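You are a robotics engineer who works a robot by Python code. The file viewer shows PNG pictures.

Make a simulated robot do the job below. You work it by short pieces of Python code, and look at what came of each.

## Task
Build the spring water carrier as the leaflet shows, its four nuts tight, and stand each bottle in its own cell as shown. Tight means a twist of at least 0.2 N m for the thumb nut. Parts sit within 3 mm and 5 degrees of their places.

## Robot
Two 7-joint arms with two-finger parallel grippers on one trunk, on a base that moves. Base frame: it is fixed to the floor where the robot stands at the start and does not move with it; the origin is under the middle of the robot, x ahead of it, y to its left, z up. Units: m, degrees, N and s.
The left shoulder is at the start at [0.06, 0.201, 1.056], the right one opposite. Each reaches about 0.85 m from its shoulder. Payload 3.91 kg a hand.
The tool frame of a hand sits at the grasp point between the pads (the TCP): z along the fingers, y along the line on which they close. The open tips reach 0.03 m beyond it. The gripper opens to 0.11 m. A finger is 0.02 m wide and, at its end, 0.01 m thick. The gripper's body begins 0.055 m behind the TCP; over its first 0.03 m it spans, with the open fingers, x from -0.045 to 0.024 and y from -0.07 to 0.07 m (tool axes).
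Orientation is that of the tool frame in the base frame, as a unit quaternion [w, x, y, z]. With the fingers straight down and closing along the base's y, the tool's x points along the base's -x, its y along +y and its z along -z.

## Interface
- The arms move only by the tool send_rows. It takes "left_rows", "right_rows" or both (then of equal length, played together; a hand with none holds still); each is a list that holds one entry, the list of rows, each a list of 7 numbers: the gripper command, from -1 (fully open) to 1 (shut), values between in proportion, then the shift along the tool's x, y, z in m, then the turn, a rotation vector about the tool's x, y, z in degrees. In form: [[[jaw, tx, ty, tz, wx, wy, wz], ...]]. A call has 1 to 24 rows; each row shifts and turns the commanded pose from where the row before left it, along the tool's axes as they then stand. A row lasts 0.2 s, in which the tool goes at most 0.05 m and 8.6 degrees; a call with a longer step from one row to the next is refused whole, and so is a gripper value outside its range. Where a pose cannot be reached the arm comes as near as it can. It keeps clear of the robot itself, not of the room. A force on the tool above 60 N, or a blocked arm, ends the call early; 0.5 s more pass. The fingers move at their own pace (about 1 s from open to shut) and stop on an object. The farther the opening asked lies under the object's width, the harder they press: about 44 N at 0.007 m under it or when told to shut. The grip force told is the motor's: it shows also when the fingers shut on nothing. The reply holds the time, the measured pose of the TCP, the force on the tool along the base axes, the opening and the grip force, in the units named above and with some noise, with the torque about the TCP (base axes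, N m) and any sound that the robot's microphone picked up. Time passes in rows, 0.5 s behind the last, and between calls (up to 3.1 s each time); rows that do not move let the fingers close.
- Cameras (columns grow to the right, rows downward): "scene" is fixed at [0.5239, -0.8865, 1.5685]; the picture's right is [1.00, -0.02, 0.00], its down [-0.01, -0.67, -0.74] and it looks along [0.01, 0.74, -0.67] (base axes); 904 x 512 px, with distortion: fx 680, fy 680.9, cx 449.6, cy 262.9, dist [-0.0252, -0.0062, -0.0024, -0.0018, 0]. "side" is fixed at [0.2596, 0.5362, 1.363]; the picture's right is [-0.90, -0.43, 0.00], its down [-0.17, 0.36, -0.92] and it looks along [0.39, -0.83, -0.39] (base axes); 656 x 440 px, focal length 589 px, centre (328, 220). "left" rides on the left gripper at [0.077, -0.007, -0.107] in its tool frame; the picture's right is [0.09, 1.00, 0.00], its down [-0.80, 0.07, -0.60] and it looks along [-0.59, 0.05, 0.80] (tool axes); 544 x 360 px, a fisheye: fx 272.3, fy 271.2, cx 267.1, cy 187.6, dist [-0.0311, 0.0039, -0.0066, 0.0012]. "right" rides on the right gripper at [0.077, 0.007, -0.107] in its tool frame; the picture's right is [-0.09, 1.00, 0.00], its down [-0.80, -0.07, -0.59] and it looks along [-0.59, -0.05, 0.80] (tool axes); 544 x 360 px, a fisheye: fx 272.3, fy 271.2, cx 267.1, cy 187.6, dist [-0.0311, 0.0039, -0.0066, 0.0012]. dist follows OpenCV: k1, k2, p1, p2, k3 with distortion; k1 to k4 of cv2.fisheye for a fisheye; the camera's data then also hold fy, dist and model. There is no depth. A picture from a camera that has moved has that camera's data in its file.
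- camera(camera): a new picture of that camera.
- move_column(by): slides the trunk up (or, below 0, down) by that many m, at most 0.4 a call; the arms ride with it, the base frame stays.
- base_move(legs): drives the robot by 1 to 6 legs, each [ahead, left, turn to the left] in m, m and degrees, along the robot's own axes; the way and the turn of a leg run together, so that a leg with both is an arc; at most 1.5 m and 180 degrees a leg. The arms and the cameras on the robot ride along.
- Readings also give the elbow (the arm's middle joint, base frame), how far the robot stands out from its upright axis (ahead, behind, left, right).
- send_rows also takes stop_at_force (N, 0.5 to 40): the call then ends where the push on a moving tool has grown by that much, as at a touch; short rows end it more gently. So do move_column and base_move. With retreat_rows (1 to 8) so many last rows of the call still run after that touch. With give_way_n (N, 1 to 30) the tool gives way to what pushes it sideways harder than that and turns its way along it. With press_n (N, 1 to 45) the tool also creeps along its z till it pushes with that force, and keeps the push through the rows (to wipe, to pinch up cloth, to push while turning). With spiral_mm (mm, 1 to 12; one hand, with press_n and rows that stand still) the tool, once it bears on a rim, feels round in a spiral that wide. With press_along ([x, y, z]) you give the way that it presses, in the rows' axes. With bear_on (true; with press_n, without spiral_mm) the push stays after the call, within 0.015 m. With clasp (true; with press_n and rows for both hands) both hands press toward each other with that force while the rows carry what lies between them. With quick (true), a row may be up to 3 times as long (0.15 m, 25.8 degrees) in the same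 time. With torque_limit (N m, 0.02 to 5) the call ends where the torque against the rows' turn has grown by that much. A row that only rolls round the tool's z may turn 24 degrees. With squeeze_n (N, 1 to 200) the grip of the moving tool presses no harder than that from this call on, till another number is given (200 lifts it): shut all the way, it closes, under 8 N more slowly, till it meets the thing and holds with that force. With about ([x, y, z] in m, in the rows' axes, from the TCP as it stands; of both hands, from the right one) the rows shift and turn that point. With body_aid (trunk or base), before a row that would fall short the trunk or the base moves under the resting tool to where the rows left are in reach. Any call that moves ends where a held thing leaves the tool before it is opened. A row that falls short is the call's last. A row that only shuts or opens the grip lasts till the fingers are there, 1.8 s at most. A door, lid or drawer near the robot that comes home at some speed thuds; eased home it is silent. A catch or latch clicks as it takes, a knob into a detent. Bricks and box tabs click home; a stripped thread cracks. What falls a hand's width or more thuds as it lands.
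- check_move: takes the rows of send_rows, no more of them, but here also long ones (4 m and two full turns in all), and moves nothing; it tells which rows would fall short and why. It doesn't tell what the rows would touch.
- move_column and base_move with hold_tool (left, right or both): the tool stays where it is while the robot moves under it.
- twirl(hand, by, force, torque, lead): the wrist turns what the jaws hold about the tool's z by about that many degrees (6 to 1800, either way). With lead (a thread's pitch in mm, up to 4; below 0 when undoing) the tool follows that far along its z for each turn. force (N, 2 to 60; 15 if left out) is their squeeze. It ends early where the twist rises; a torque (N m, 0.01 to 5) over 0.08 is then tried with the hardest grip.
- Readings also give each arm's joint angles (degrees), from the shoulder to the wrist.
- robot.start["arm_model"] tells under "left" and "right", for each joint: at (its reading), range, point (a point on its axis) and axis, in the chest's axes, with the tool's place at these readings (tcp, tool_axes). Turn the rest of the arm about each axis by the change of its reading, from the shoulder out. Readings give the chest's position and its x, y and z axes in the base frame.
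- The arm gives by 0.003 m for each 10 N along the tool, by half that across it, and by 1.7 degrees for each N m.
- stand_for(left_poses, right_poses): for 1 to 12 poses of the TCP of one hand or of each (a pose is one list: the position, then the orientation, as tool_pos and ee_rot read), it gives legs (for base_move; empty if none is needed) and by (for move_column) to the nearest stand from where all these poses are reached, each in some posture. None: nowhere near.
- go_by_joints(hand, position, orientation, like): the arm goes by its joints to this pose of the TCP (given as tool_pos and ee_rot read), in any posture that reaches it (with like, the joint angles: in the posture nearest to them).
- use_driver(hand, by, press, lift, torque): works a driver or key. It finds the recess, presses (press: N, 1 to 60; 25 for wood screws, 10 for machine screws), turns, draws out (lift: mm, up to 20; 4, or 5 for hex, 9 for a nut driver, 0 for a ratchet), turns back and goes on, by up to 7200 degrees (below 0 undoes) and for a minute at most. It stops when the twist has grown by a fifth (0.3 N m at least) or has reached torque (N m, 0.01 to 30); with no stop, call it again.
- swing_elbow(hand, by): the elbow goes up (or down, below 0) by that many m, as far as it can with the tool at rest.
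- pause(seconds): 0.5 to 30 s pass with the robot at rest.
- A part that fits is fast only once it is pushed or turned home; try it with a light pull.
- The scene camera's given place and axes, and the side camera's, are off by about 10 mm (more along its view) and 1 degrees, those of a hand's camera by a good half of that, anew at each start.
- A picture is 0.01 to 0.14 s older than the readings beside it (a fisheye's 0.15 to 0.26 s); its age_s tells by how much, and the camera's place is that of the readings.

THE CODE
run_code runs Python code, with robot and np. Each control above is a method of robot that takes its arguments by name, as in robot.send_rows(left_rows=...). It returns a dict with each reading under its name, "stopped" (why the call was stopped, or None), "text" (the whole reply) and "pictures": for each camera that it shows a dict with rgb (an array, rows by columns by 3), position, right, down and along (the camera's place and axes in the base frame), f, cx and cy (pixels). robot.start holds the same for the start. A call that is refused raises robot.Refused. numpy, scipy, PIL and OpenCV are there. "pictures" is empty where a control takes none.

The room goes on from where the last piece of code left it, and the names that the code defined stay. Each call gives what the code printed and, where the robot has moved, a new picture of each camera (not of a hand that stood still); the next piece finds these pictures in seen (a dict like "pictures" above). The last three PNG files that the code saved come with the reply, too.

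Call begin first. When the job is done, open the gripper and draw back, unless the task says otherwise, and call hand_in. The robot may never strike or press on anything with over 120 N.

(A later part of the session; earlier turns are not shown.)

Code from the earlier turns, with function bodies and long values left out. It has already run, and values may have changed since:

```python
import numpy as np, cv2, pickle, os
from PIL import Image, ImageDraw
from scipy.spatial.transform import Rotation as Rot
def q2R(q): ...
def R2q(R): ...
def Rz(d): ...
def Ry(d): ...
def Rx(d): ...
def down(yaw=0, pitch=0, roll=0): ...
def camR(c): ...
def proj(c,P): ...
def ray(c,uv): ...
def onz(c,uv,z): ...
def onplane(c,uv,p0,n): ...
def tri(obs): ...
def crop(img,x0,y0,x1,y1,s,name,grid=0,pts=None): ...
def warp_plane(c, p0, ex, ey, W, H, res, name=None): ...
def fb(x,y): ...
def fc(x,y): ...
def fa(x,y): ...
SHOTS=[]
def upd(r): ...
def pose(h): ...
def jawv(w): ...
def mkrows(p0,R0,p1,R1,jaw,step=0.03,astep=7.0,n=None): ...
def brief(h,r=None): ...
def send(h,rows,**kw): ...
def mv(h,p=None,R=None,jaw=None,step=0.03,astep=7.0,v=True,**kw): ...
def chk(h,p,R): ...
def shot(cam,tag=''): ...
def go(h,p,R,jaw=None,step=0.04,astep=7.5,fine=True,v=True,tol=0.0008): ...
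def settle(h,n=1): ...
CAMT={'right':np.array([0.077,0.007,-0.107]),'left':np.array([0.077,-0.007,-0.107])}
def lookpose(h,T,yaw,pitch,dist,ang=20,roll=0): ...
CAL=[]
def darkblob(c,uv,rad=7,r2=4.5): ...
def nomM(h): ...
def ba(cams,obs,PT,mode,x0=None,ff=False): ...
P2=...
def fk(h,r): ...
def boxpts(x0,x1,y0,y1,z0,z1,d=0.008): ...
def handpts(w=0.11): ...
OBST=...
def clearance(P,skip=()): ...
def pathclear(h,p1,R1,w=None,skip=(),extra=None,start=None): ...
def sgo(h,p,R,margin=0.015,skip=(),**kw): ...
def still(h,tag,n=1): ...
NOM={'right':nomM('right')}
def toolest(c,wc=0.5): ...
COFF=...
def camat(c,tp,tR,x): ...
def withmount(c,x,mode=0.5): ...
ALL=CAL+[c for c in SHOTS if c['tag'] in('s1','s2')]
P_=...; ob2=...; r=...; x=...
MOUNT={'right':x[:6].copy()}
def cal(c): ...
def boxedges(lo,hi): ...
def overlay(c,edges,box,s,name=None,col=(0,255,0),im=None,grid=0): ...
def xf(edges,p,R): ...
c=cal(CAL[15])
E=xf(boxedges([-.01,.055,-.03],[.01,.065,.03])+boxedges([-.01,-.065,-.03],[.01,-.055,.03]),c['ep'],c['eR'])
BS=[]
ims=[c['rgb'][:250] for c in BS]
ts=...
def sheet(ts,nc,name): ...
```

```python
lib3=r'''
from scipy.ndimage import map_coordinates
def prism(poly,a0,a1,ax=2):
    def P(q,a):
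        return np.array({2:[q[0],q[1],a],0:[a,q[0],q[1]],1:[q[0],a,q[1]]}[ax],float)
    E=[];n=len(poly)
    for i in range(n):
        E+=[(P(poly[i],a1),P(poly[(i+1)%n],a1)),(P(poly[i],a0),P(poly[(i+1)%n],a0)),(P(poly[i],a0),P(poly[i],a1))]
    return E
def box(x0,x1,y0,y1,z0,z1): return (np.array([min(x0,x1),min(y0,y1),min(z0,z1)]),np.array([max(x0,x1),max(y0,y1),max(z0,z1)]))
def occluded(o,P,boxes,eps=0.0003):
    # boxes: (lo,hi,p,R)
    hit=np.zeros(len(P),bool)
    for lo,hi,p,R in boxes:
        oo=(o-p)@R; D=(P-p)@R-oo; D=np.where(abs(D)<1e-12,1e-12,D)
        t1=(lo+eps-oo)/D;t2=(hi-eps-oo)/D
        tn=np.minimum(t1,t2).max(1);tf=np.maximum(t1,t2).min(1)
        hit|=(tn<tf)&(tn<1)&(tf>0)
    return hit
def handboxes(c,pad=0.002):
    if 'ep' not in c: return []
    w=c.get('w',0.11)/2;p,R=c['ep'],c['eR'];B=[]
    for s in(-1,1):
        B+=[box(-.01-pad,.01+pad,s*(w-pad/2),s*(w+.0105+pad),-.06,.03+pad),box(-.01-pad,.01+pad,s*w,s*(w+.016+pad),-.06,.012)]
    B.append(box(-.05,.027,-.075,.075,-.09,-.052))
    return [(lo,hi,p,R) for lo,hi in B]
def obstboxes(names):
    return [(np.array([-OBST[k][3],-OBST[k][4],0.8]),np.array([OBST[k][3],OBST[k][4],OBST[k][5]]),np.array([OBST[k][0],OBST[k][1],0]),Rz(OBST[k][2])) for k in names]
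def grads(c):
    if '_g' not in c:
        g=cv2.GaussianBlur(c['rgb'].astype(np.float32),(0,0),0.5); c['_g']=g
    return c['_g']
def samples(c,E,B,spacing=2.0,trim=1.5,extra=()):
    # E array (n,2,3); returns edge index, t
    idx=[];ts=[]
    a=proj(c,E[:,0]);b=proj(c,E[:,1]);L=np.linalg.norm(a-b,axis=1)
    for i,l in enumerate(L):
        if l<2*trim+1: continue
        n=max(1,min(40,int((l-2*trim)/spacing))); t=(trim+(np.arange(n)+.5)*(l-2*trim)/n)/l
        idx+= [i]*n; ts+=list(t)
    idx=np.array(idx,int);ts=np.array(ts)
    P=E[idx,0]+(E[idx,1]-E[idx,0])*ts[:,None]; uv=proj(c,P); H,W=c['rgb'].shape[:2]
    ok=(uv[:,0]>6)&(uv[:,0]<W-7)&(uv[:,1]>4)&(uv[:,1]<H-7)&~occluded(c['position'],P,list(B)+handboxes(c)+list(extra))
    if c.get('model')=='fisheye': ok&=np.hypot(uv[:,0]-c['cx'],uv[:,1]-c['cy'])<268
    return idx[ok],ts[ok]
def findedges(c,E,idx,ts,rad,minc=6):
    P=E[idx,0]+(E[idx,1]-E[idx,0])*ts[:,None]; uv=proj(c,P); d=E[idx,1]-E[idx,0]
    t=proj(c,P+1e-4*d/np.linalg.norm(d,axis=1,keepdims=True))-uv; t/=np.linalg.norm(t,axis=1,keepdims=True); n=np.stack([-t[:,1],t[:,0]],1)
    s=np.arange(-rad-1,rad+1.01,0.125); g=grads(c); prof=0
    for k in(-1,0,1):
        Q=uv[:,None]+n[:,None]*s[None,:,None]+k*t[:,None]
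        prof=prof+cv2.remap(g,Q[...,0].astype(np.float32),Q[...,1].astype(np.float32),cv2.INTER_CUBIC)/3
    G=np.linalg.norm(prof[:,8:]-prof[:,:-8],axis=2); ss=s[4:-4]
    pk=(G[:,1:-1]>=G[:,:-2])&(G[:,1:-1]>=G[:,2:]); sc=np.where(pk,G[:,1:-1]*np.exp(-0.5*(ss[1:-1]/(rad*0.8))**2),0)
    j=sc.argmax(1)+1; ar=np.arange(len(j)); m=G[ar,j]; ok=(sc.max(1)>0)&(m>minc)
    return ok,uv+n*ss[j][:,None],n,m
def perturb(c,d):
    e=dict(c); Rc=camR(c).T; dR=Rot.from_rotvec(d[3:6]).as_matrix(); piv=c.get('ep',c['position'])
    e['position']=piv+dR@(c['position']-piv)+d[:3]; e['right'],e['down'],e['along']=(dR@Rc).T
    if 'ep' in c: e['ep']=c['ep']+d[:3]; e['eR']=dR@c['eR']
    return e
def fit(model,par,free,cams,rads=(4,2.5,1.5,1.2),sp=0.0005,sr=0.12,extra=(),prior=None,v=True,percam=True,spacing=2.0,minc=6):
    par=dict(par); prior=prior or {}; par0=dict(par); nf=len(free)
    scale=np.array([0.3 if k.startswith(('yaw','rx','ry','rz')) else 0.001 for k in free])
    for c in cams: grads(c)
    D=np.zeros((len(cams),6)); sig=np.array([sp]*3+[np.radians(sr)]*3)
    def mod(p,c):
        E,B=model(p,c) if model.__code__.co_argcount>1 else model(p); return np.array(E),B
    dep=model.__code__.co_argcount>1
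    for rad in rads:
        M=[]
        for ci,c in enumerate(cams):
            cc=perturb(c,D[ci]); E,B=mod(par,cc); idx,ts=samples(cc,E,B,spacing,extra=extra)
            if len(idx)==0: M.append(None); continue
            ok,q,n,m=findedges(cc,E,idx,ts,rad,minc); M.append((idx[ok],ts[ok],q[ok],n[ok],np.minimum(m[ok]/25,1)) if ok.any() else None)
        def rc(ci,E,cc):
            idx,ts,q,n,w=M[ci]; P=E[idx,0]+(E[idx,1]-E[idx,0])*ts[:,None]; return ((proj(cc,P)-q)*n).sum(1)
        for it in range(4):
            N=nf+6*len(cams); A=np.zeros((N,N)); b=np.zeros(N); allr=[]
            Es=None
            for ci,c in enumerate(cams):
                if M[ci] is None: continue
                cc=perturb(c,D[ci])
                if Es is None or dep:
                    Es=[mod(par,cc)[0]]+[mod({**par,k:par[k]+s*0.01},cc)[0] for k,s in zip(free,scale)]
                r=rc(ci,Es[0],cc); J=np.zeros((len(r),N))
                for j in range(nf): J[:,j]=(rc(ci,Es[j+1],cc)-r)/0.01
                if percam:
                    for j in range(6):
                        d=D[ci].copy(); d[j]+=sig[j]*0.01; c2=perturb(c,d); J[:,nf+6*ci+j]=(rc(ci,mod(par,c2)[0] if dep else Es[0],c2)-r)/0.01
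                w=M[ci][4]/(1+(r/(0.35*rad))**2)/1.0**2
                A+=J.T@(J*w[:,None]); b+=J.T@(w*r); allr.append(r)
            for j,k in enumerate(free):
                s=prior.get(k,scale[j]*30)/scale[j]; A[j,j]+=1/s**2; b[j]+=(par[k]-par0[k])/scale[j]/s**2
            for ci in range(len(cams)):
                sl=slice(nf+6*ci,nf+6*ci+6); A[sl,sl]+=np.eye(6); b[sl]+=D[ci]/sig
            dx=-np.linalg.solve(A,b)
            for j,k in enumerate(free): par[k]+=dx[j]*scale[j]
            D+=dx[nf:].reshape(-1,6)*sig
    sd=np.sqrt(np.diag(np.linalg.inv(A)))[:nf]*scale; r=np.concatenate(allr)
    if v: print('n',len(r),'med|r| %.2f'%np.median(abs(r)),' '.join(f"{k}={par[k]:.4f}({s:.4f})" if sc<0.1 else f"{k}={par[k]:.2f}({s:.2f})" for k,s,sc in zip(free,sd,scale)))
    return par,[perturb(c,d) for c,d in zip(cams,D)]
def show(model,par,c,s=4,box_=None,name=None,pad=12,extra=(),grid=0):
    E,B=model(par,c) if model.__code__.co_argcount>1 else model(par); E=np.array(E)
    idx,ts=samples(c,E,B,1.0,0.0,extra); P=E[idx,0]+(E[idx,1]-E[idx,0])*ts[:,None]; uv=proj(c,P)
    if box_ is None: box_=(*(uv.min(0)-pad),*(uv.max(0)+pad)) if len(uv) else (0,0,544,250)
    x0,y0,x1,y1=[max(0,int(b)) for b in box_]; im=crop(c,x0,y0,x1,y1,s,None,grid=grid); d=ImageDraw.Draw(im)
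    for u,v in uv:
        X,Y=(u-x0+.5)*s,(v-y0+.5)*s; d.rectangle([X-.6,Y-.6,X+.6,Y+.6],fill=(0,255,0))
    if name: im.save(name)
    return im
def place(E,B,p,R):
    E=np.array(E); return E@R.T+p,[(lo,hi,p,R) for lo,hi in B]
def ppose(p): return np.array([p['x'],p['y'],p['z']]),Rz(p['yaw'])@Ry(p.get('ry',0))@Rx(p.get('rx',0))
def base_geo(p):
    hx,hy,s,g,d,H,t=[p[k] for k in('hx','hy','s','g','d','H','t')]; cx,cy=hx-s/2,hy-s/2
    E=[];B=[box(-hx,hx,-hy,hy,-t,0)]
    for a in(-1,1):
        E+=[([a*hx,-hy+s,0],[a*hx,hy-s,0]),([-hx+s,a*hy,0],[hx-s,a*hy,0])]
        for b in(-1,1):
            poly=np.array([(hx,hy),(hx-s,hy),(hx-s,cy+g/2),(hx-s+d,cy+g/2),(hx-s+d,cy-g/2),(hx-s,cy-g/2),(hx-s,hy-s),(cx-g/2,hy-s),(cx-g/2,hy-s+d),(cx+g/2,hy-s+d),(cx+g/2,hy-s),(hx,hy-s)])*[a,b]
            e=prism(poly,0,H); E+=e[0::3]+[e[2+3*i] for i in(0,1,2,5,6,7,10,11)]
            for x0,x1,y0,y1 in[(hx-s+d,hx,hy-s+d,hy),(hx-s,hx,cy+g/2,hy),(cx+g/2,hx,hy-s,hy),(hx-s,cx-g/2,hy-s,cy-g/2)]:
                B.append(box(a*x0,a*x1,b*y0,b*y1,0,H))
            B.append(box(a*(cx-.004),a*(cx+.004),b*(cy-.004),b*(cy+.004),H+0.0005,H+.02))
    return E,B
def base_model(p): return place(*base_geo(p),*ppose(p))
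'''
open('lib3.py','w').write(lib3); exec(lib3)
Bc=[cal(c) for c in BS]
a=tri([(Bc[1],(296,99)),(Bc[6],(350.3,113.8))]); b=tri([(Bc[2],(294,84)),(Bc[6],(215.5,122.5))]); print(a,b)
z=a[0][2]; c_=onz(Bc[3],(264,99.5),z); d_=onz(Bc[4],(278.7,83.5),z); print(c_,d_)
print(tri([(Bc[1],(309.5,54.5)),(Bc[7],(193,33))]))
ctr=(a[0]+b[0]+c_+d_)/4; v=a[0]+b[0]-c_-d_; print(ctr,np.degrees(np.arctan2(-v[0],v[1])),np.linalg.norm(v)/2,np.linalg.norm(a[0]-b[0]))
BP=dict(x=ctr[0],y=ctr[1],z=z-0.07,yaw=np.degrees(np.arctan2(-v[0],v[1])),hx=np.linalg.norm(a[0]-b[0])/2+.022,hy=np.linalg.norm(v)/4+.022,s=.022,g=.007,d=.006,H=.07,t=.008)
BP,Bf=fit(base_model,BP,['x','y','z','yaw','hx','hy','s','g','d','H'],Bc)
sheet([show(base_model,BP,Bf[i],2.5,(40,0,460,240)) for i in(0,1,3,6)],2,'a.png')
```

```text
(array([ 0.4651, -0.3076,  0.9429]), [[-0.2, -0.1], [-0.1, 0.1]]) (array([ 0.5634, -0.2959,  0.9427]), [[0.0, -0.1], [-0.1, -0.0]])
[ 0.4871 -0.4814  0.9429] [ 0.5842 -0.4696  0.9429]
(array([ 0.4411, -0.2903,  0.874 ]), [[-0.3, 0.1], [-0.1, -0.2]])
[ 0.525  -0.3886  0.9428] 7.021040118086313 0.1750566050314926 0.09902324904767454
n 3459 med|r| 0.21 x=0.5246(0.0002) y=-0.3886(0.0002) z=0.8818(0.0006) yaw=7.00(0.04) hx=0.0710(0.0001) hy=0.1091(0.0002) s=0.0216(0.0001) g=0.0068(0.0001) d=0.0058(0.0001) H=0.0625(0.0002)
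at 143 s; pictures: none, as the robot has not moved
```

```python
sheet([show(base_model,BP,Bf[i],2.2,(40,0,460,240)) for i in(0,1,3,6)],2,'a.png')
sgo('right',[0.52,-0.30,1.09],down(7,0))
PS=[]
for p,y,pi,ro in [([0.50,-0.12,1.06],50,0,0),([0.46,-0.04,1.02],97,0,0),([0.45,-0.10,0.99],97,5,0),([0.46,-0.04,1.07],97,0,0),([0.66,-0.04,1.07],97,0,0),([0.68,-0.08,1.10],60,0,0),([0.67,-0.02,1.09],7,0,0),([0.46,-0.02,1.07],7,0,0),([0.45,-0.02,1.01],7,5,0),([0.50,-0.04,1.08],-45,0,0),([0.53,-0.03,1.08],-100,0,0),([0.68,-0.06,1.10],-90,0,0)]:
    if sgo('right',p,down(y,pi,ro),margin=0.012): PS.append(still('right','pan'))
ims=[c['rgb'][:250] for c in PS]
while len(ims)%3: ims.append(ims[0]*0)
Image.fromarray(np.vstack([np.hstack(ims[i:i+3]) for i in range(0,len(ims),3)])).save('b.png')
```

```text
right p=[ 0.5208 -0.2996  1.0906] ypr=[7.2,-0.0,-0.1] F=[0.4, -0.2, 0.3] T=[-0.02, 0.02, 0.0] w=0.1099 gf=0.1
right p=[ 0.4986 -0.1187  1.06  ] ypr=[50.0,0.1,-0.2] F=[-0.7, -0.3, -0.9] T=[-0.02, -0.01, -0.01] w=0.1099 gf=0.1
right p=[ 0.4617 -0.04    1.0191] ypr=[96.5,-0.1,-0.2] F=[-1.1, -0.3, -0.2] T=[0.01, 0.02, 0.01] w=0.1099 gf=0.1
right p=[ 0.4495 -0.0999  0.9903] ypr=[97.6,5.0,0.1] F=[-0.7, 0.3, 0.0] T=[0.0, -0.03, -0.02] w=0.1099 gf=0.0
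right p=[ 0.4618 -0.0415  1.0701] ypr=[96.6,0.1,0.2] F=[0.2, 0.4, -0.2] T=[0.01, -0.02, 0.04] w=0.1099 gf=0.0
right p=[ 0.6593 -0.0398  1.0715] ypr=[97.1,-0.0,-0.2] F=[-0.1, -0.3, 0.5] T=[0.01, 0.01, 0.02] w=0.1099 gf=0.1
right p=[ 0.6794 -0.0782  1.0995] ypr=[60.1,0.1,0.2] F=[-0.5, 0.8, 0.2] T=[0.02, 0.02, -0.02] w=0.1099 gf=0.0
right p=[ 0.6709 -0.0207  1.09  ] ypr=[7.0,0.3,-0.4] F=[0.5, 0.2, 0.5] T=[0.0, -0.05, 0.0] w=0.1099 gf=0.1
right p=[ 0.4591 -0.0189  1.0722] ypr=[7.0,0.0,0.1] F=[0.0, -0.9, 0.0] T=[0.0, 0.02, -0.01] w=0.1099 gf=0.0
right p=[ 0.4497 -0.0201  1.0082] ypr=[6.9,4.7,0.3] F=[0.5, 1.2, -0.7] T=[0.01, -0.01, 0.02] w=0.1099 gf=0.3
right p=[ 0.4994 -0.0393  1.0806] ypr=[-45.2,0.5,0.2] F=[-0.2, -0.1, 1.1] T=[0.01, -0.03, 0.01] w=0.1099 gf=0.1
right p=[ 0.5308 -0.032   1.0797] ypr=[-100.0,-0.2,-0.3] F=[0.0, -0.7, 0.0] T=[0.03, -0.02, 0.01] w=0.1099 gf=0.1
right p=[ 0.6783 -0.0605  1.0995] ypr=[-90.2,0.2,0.0] F=[0.2, -0.4, 0.2] T=[0.01, 0.01, -0.01] w=0.1099 gf=0.1
at 177 s; pictures: scene, right, side, a.png, b.png
```

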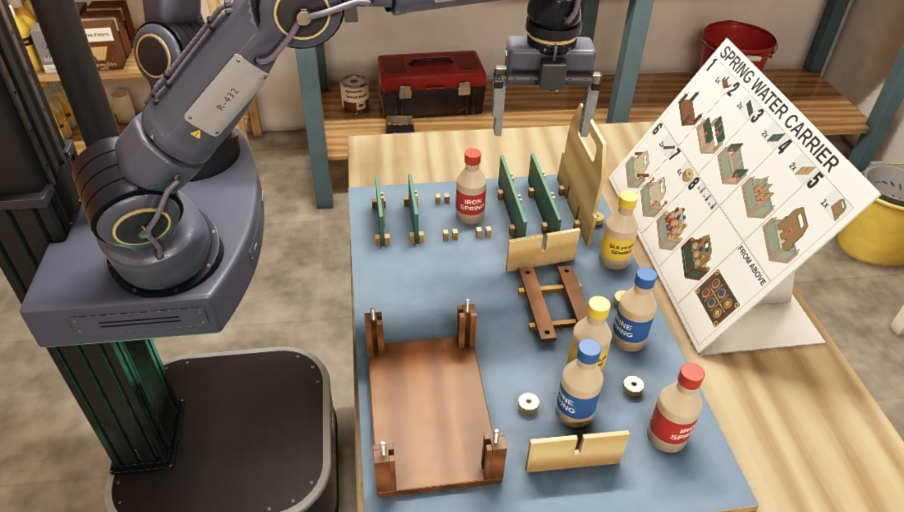

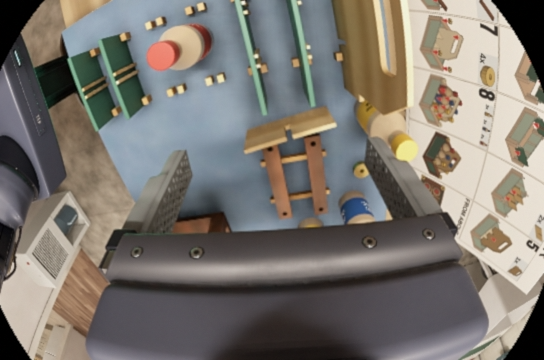

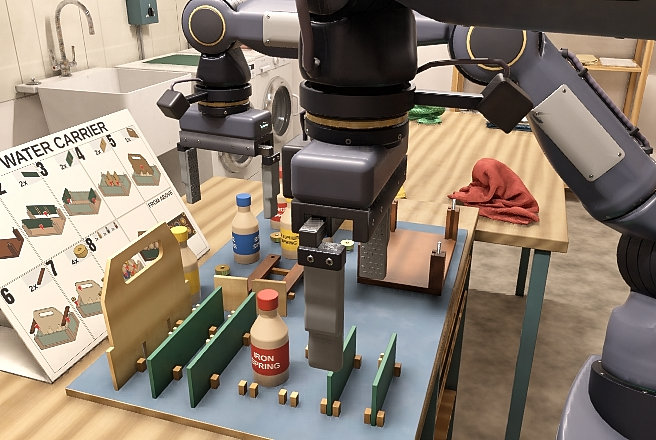

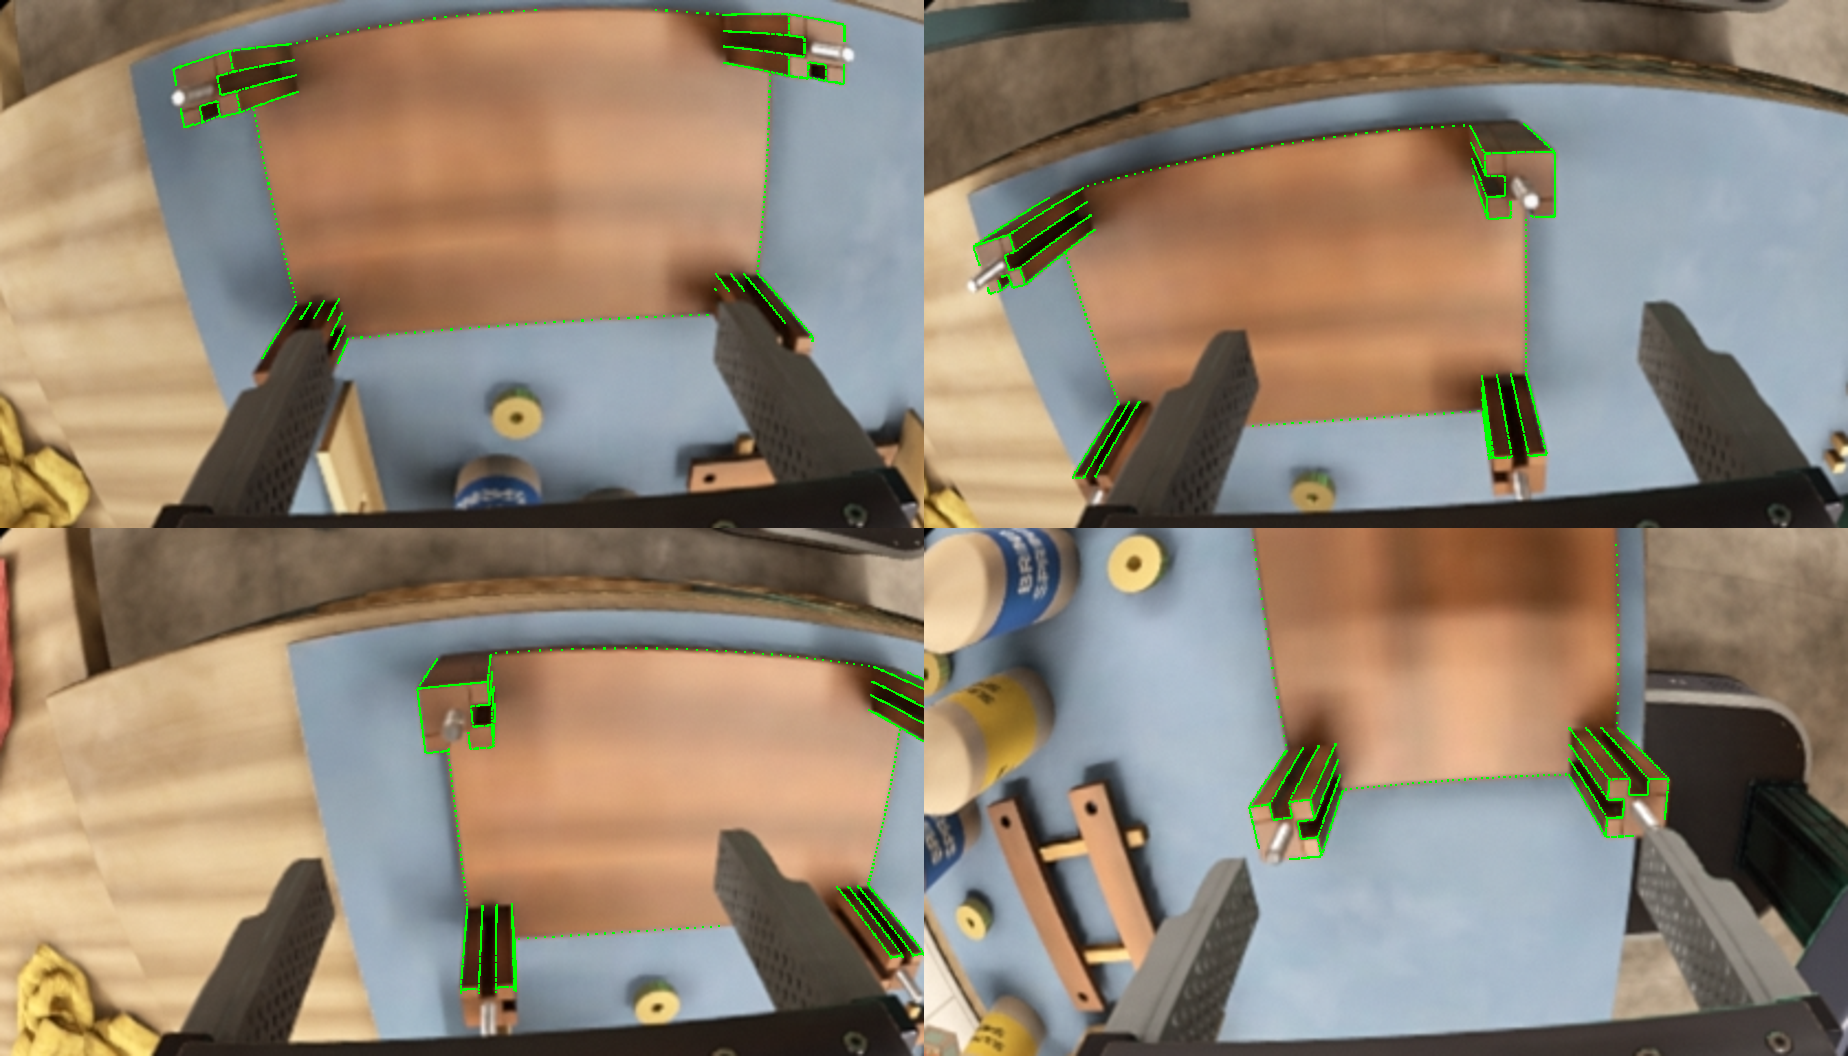

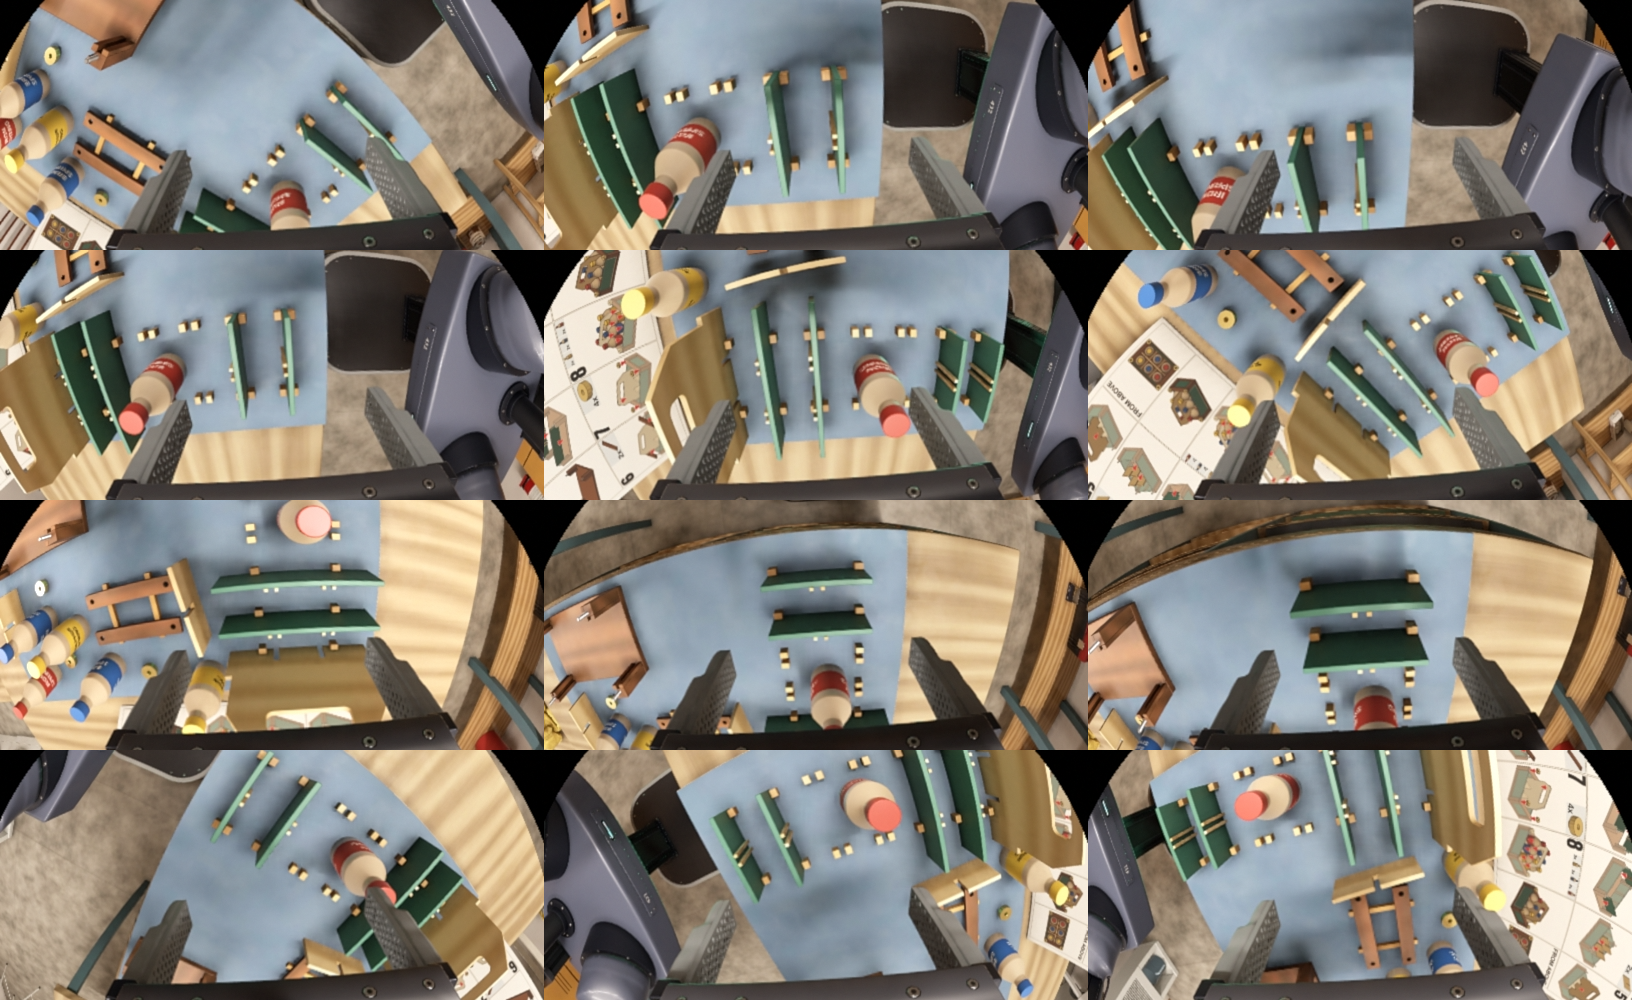

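```python
Pc=[cal(c) for c in PS]
sheet([crop(PS[4],380,60,480,180,7,None,grid=10),crop(PS[4],190,35,300,215,5,None,grid=10)],2,'a.png')
sheet([crop(PS[6],190,50,400,240,4.3,None,grid=10),crop(PS[8],185,60,365,190,5,None,grid=10)],2,'b.png')
sheet([crop(PS[2],190,105,300,240,6,None,grid=10),crop(PS[11],220,0,430,160,5,None,grid=10)],2,'c.png')
```

```text
at 177 s; pictures: a.png, b.png
```

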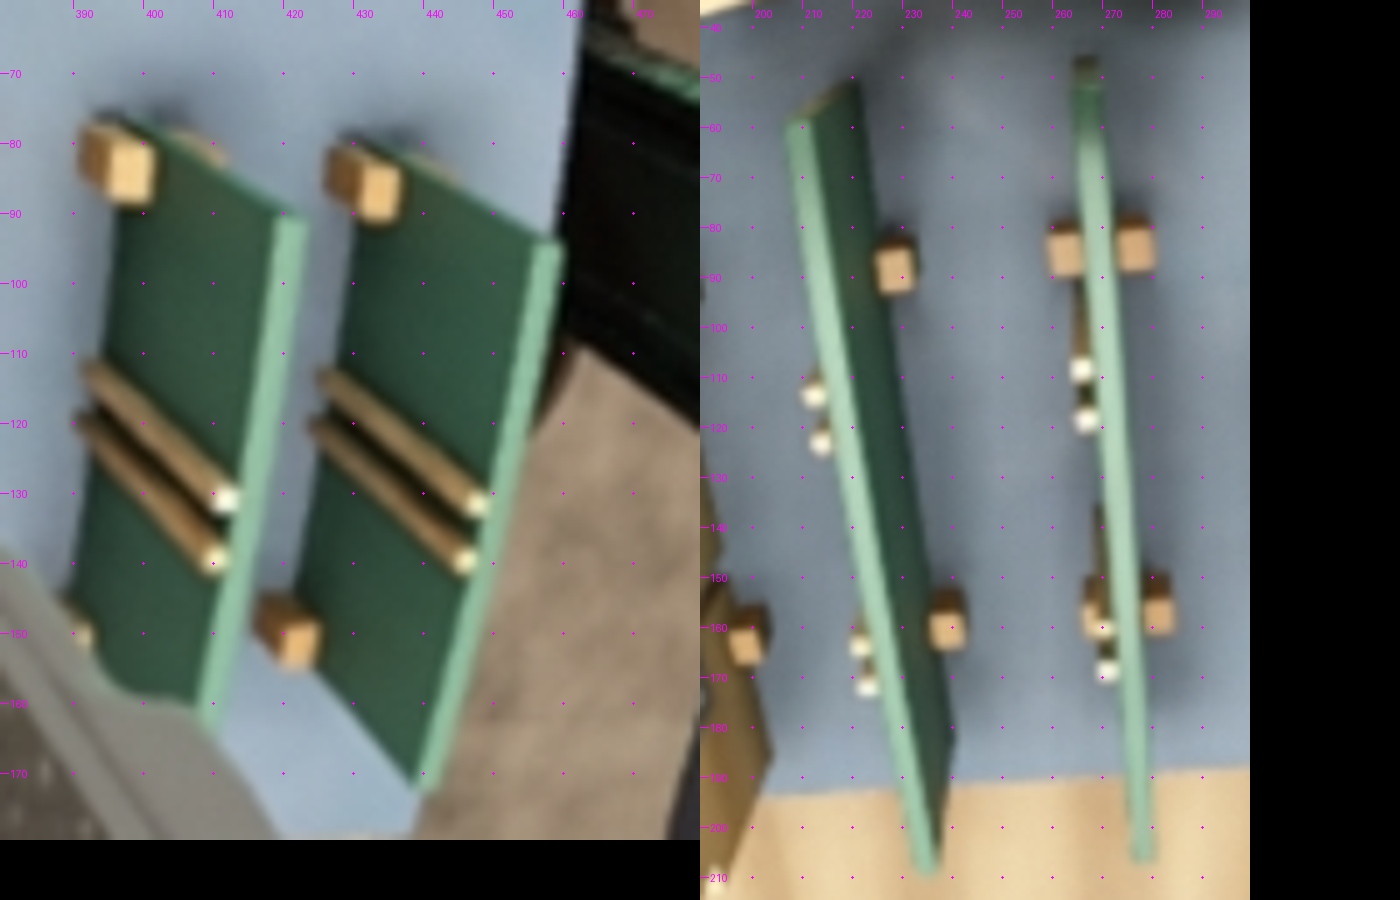

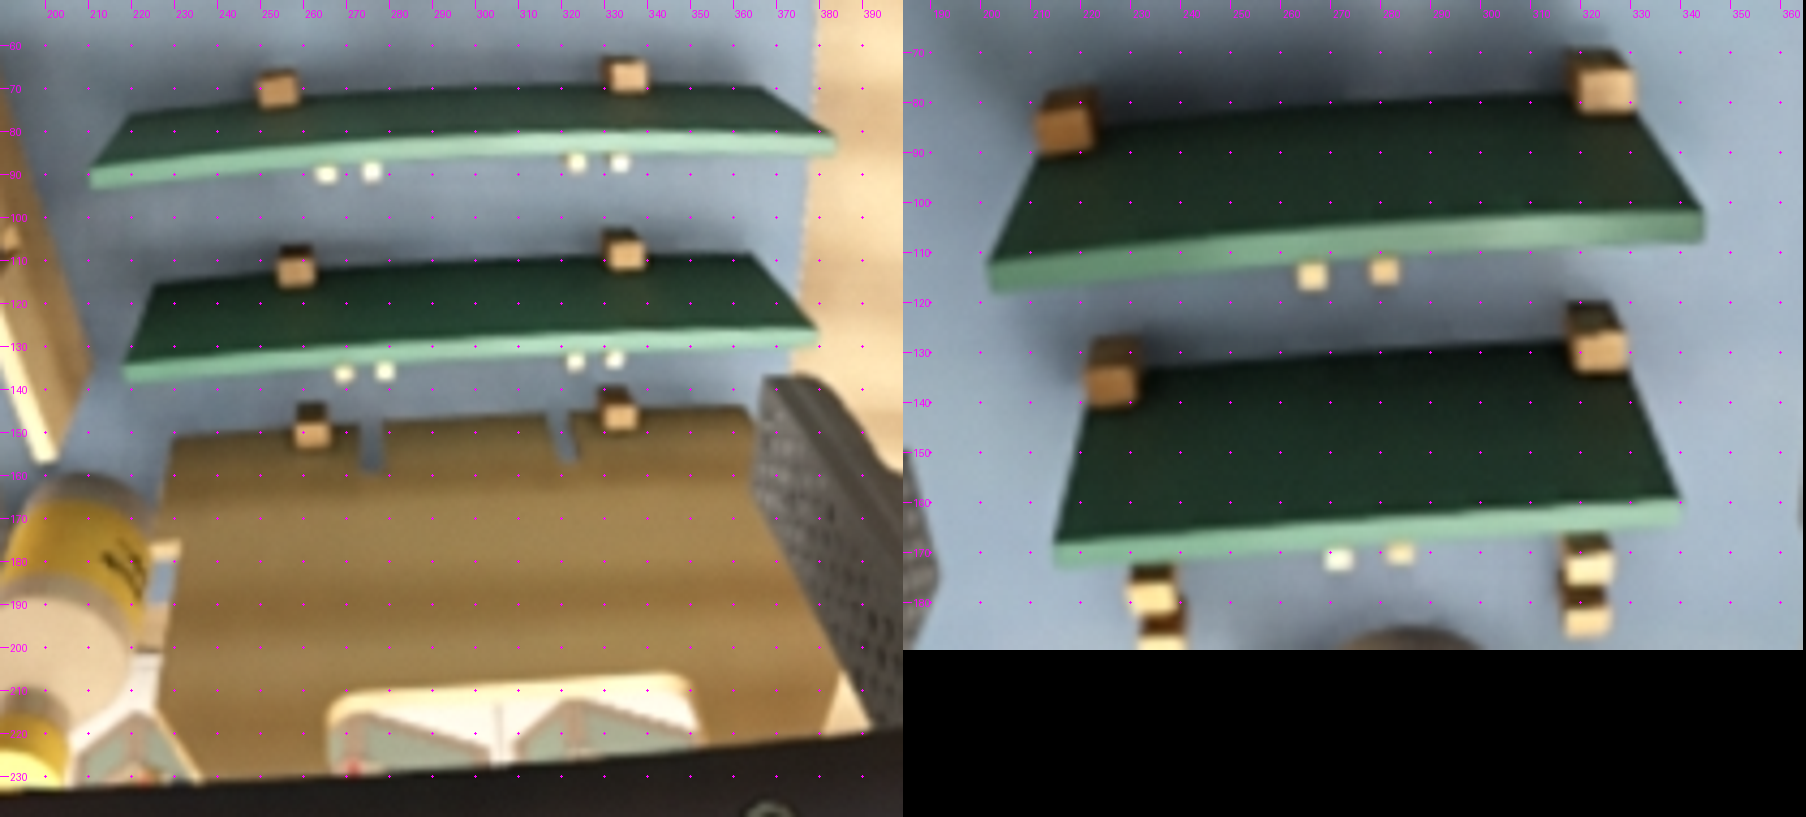

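```python
def panel_geo(p):
    T,L,H=p['T'],p['L'],p['H']; B=[box(-T/2,T/2,-L/2,L/2,0,H)]; E=boxedges(*B[0])
    cs=[0] if p['nr']==1 else [-p['rp'],p['rp']]
    for cy in cs:
        for s in(-1,1):
            b=box(T/2,T/2+p['rd'],cy+s*p['rg']/2,cy+s*(p['rg']/2+p['rw']),0,H-p['rt']); B.append(b)
            E+=[e for e in boxedges(*b) if not(e[0][2]==0 and e[1][2]==0)]
    return E,B
def panel_model(p): return place(*panel_geo(p),*ppose(p))
def multi(models):
    # models: {prefix:(fn)}; shared params without prefix
    def f(p):
        Es=[];Bs=[]
        for pre,fn in models.items():
            q={**{k:v for k,v in p.items() if '.' not in k},**{k.split('.')[0]:v for k,v in p.items() if k.endswith('.'+pre)}}
            E,B=fn(q); Es.append(np.array(E)); Bs+=B
        return np.concatenate(Es),Bs
    return f
def sub(p,pre): return {**{k:v for k,v in p.items() if '.' not in k},**{k.split('.')[0]:v for k,v in p.items() if k.endswith('.'+pre)}}
la=[tri([(Pc[4],(267,58)),(Pc[6],(210.5,91))]),tri([(Pc[4],(278,207)),(Pc[6],(383.5,83))])]
lb=[tri([(Pc[4],(209,59)),(Pc[6],(218,136.3))]),tri([(Pc[4],(235,210)),(Pc[6],(380,127.5))])]
sa=[tri([(Pc[4],(457.8,94)),(Pc[8],(201.5,115))]),tri([(Pc[4],(440,172.5)),(Pc[8],(344.5,105))])]
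sb=[tri([(Pc[4],(421,90.5)),(Pc[8],(214.5,170.5))]),(onz(Pc[8],(340,162),0.936),)]
for q in(la,lb,sa,sb): print(q,np.linalg.norm(q[0][0]-q[1][0]))
p=dict(z=0.874,T=.005,H=.0625,rd=.004,rw=.004,rg=.0068,rt=0.001,rp=.029)
for n,q in(('la',la),('lb',lb),('sa',sa),('sb',sb)):
    m=(q[0][0]+q[1][0])/2; p['x.'+n]=m[0];p['y.'+n]=m[1];p['yaw.'+n]=7.0;p['nr.'+n]=2 if n[0]=='l' else 1;p['L.'+n]=.185 if n[0]=='l' else .109; p['ry.'+n]=0
PM=multi({n:panel_model for n in('la','lb','sa','sb')})
ex_=obstboxes(['red1','div1','handle'])
PP,Pf=fit(PM,p,['z','T','H','rd','rw','rg','rt','rp']+[a+'.'+n for n in('la','lb','sa','sb') for a in('x','y','yaw','L','ry')],Pc,extra=ex_,rads=(3,2,1.5,1.2))
sheet([show(PM,PP,Pf[i],3.2,b,extra=ex_) for i,b in((4,(190,30,470,220)),(6,(150,30,430,220)),(8,(150,30,430,220)),(11,(50,0,330,190)))],2,'a.png')
```

```text
[(array([ 0.6659, -0.0832,  0.9414]), [[1.6, -1.1], [1.1, 1.3]]), (array([0.6451, 0.098 , 0.929 ]), [[0.4, -0.3], [0.3, 0.5]])] 0.18272124903308318
[(array([ 0.7207, -0.0796,  0.9325]), [[0.3, -0.3], [0.2, 0.3]]), (array([0.6987, 0.1051, 0.9295]), [[0.3, -0.3], [0.2, 0.4]])] 0.1860627594080035
[(array([ 0.449 , -0.0749,  0.9314]), [[-0.2, 0.3], [-0.6, -0.1]]), (array([0.4359, 0.0327, 0.932 ]), [[-0.1, 0.3], [-0.5, -0.2]])] 0.10840554050368958
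[(array([ 0.5026, -0.0681,  0.9312]), [[-0.1, 0.1], [-0.2, -0.0]]), (array([0.4864, 0.0381, 0.936 ]),)] 0.1075990322057338
n 5698 med|r| 0.19 z=0.8727(0.0005) T=0.0054(0.0000) H=0.0590(0.0002) rd=0.0043(0.0001) rw=0.0042(0.0001) rg=0.0064(0.0002) rt=-0.0008(0.0003) rp=0.0299(0.0002) x.la=0.6569(0.0003) y.la=0.0053(0.0003) yaw.la=7.03(0.07) L.la=0.1837(0.0004) ry.la=-0.16(0.13) x.lb=0.7104(0.0003) y.lb=0.0120(0.0003) yaw.lb=6.98(0.08) L.lb=0.1837(0.0004) ry.lb=-0.17(0.15) x.sa=0.4423(0.0002) y.sa=-0.0210(0.0002) yaw.sa=7.08(0.08) L.sa=0.1078(0.0003) ry.sa=0.10(0.09) x.sb=0.4959(0.0002) y.sb=-0.0144(0.0002) yaw.sb=7.06(0.08) L.sb=0.1077(0.0003) ry.sb=0.07(0.09)
at 177 s; pictures: a.png
```

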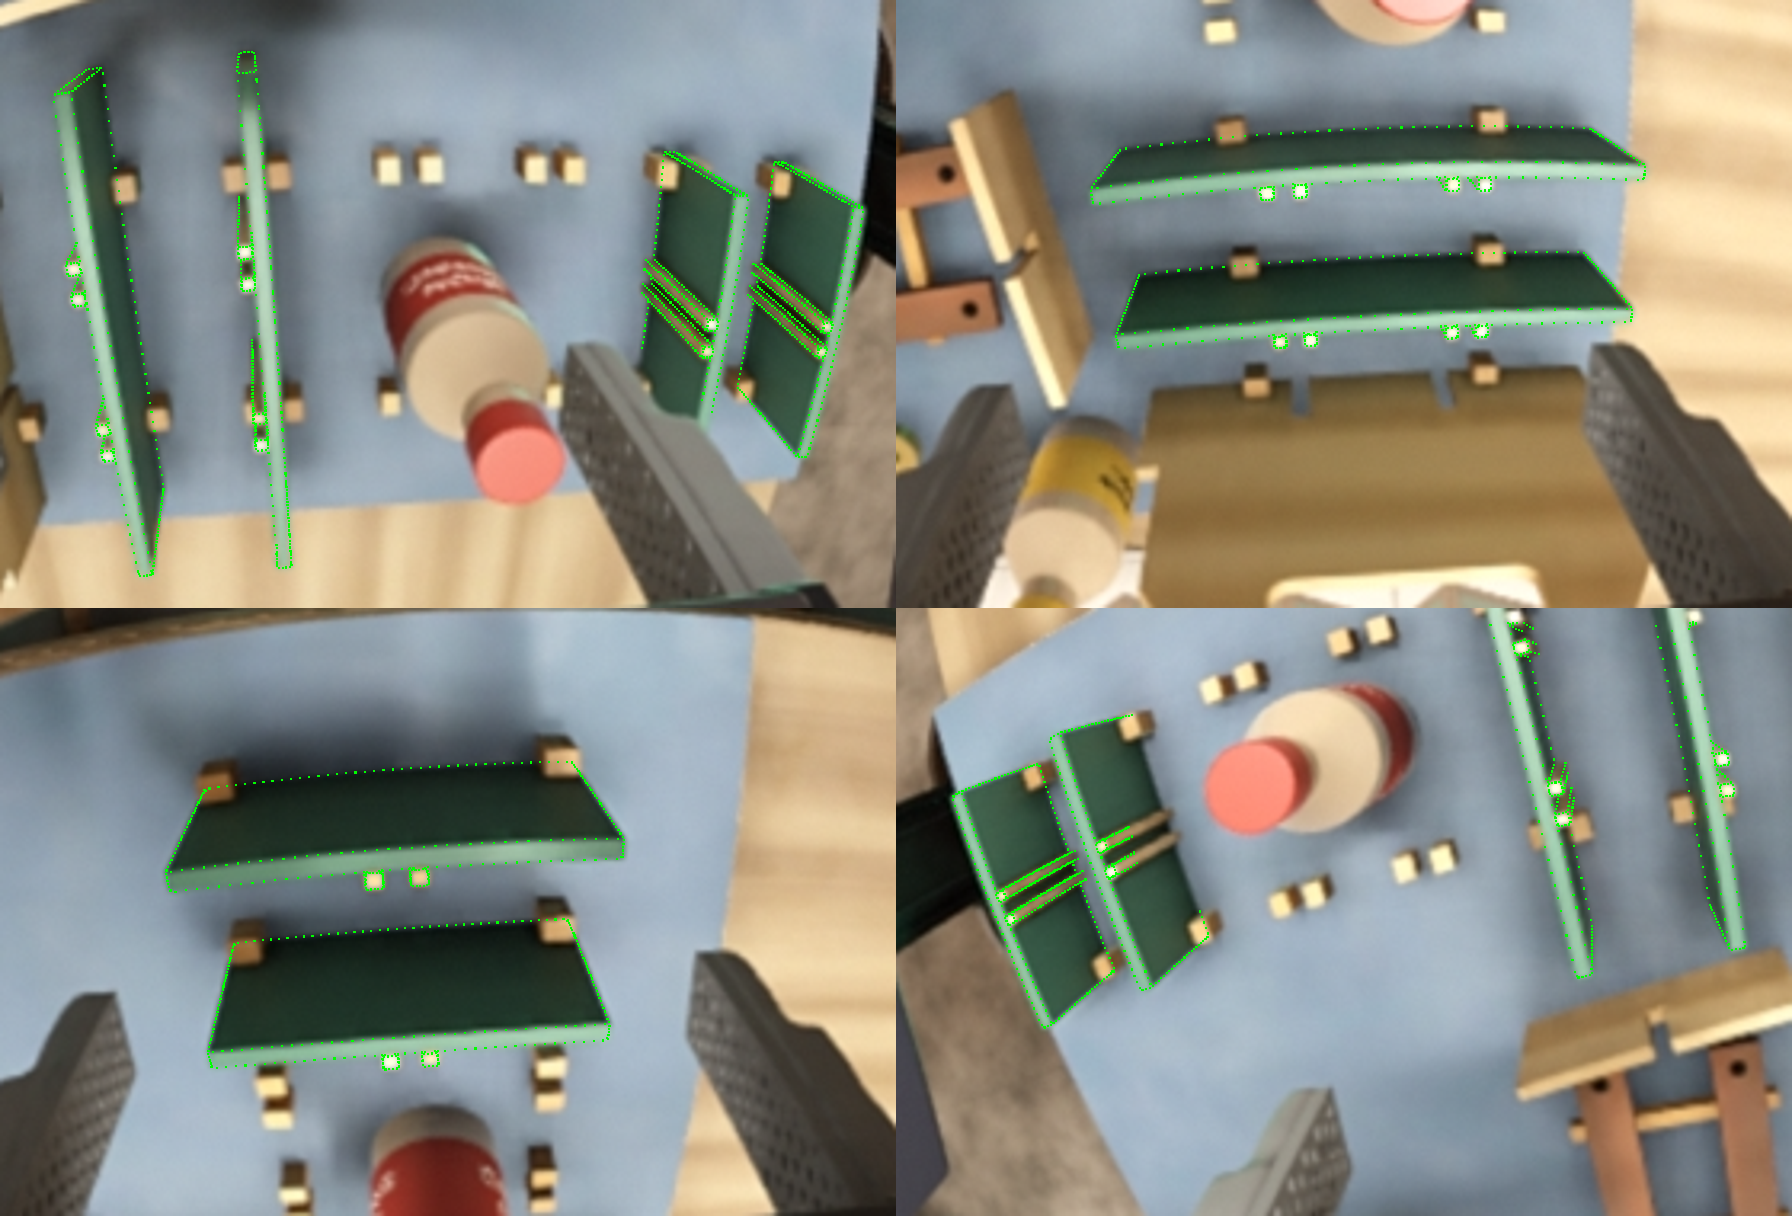

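```python
ALLc=[cal(c) for c in CAL]
def div_geo(p):
    T,L,H,g,d=p['T'],p['L'],p['H'],p['sg'],p['sd']
    poly=[(-L/2,0),(L/2,0),(L/2,H),(g/2,H),(g/2,H-d),(-g/2,H-d),(-g/2,H),(-L/2,H)]
    return prism(poly,-T/2,T/2,0),[box(-T/2,T/2,-L/2,-g/2,0,H),box(-T/2,T/2,g/2,L/2,0,H),box(-T/2,T/2,-L/2,L/2,0,H-d)]
def div_model(p): return place(*div_geo(p),*ppose(p))
zt=0.928
d1=[onz(Pc[4],(181,37),zt),onz(Pc[4],(302,10),zt)]
d2=[onz(Bc[4],(272.5,133),zt),onz(Bc[4],(277,229),zt)]
print(d1,d2)
sheet([crop(Bc[4],240,105,320,240,6,None,grid=10),crop(Bc[8],355,80,495,140,6,None,grid=10),crop(Pc[11],235,95,350,160,6,None,grid=10),crop(ALLc[12],225,85,285,210,6,None,grid=10)],2,'a.png')
# handle face warp
pl=dict(p0=np.array([0.762,0.0186,0.872]),n=Rz(7)[:,0])
o=[warp_plane(c,pl['p0']+Rz(7)[:,1]*0.11+[0,0,0.19],-Rz(7)[:,1],[0,0,-1],550,500,0.0004) for c in (ALLc[16],[cal(c) for c in SHOTS if c['tag']=='s1'][0],Pc[6],Pc[4],Pc[3],Pc[10])]
Image.fromarray(np.vstack([np.hstack(o[:3]),np.hstack(o[3:])])).save('b.png')
```

```text
[array([ 0.7491, -0.1025,  0.928 ]), array([ 0.6379, -0.1299,  0.928 ])] [array([ 0.6328, -0.4719,  0.928 ]), array([ 0.7449, -0.4608,  0.928 ])]
at 177 s; pictures: a.png, b.png
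```

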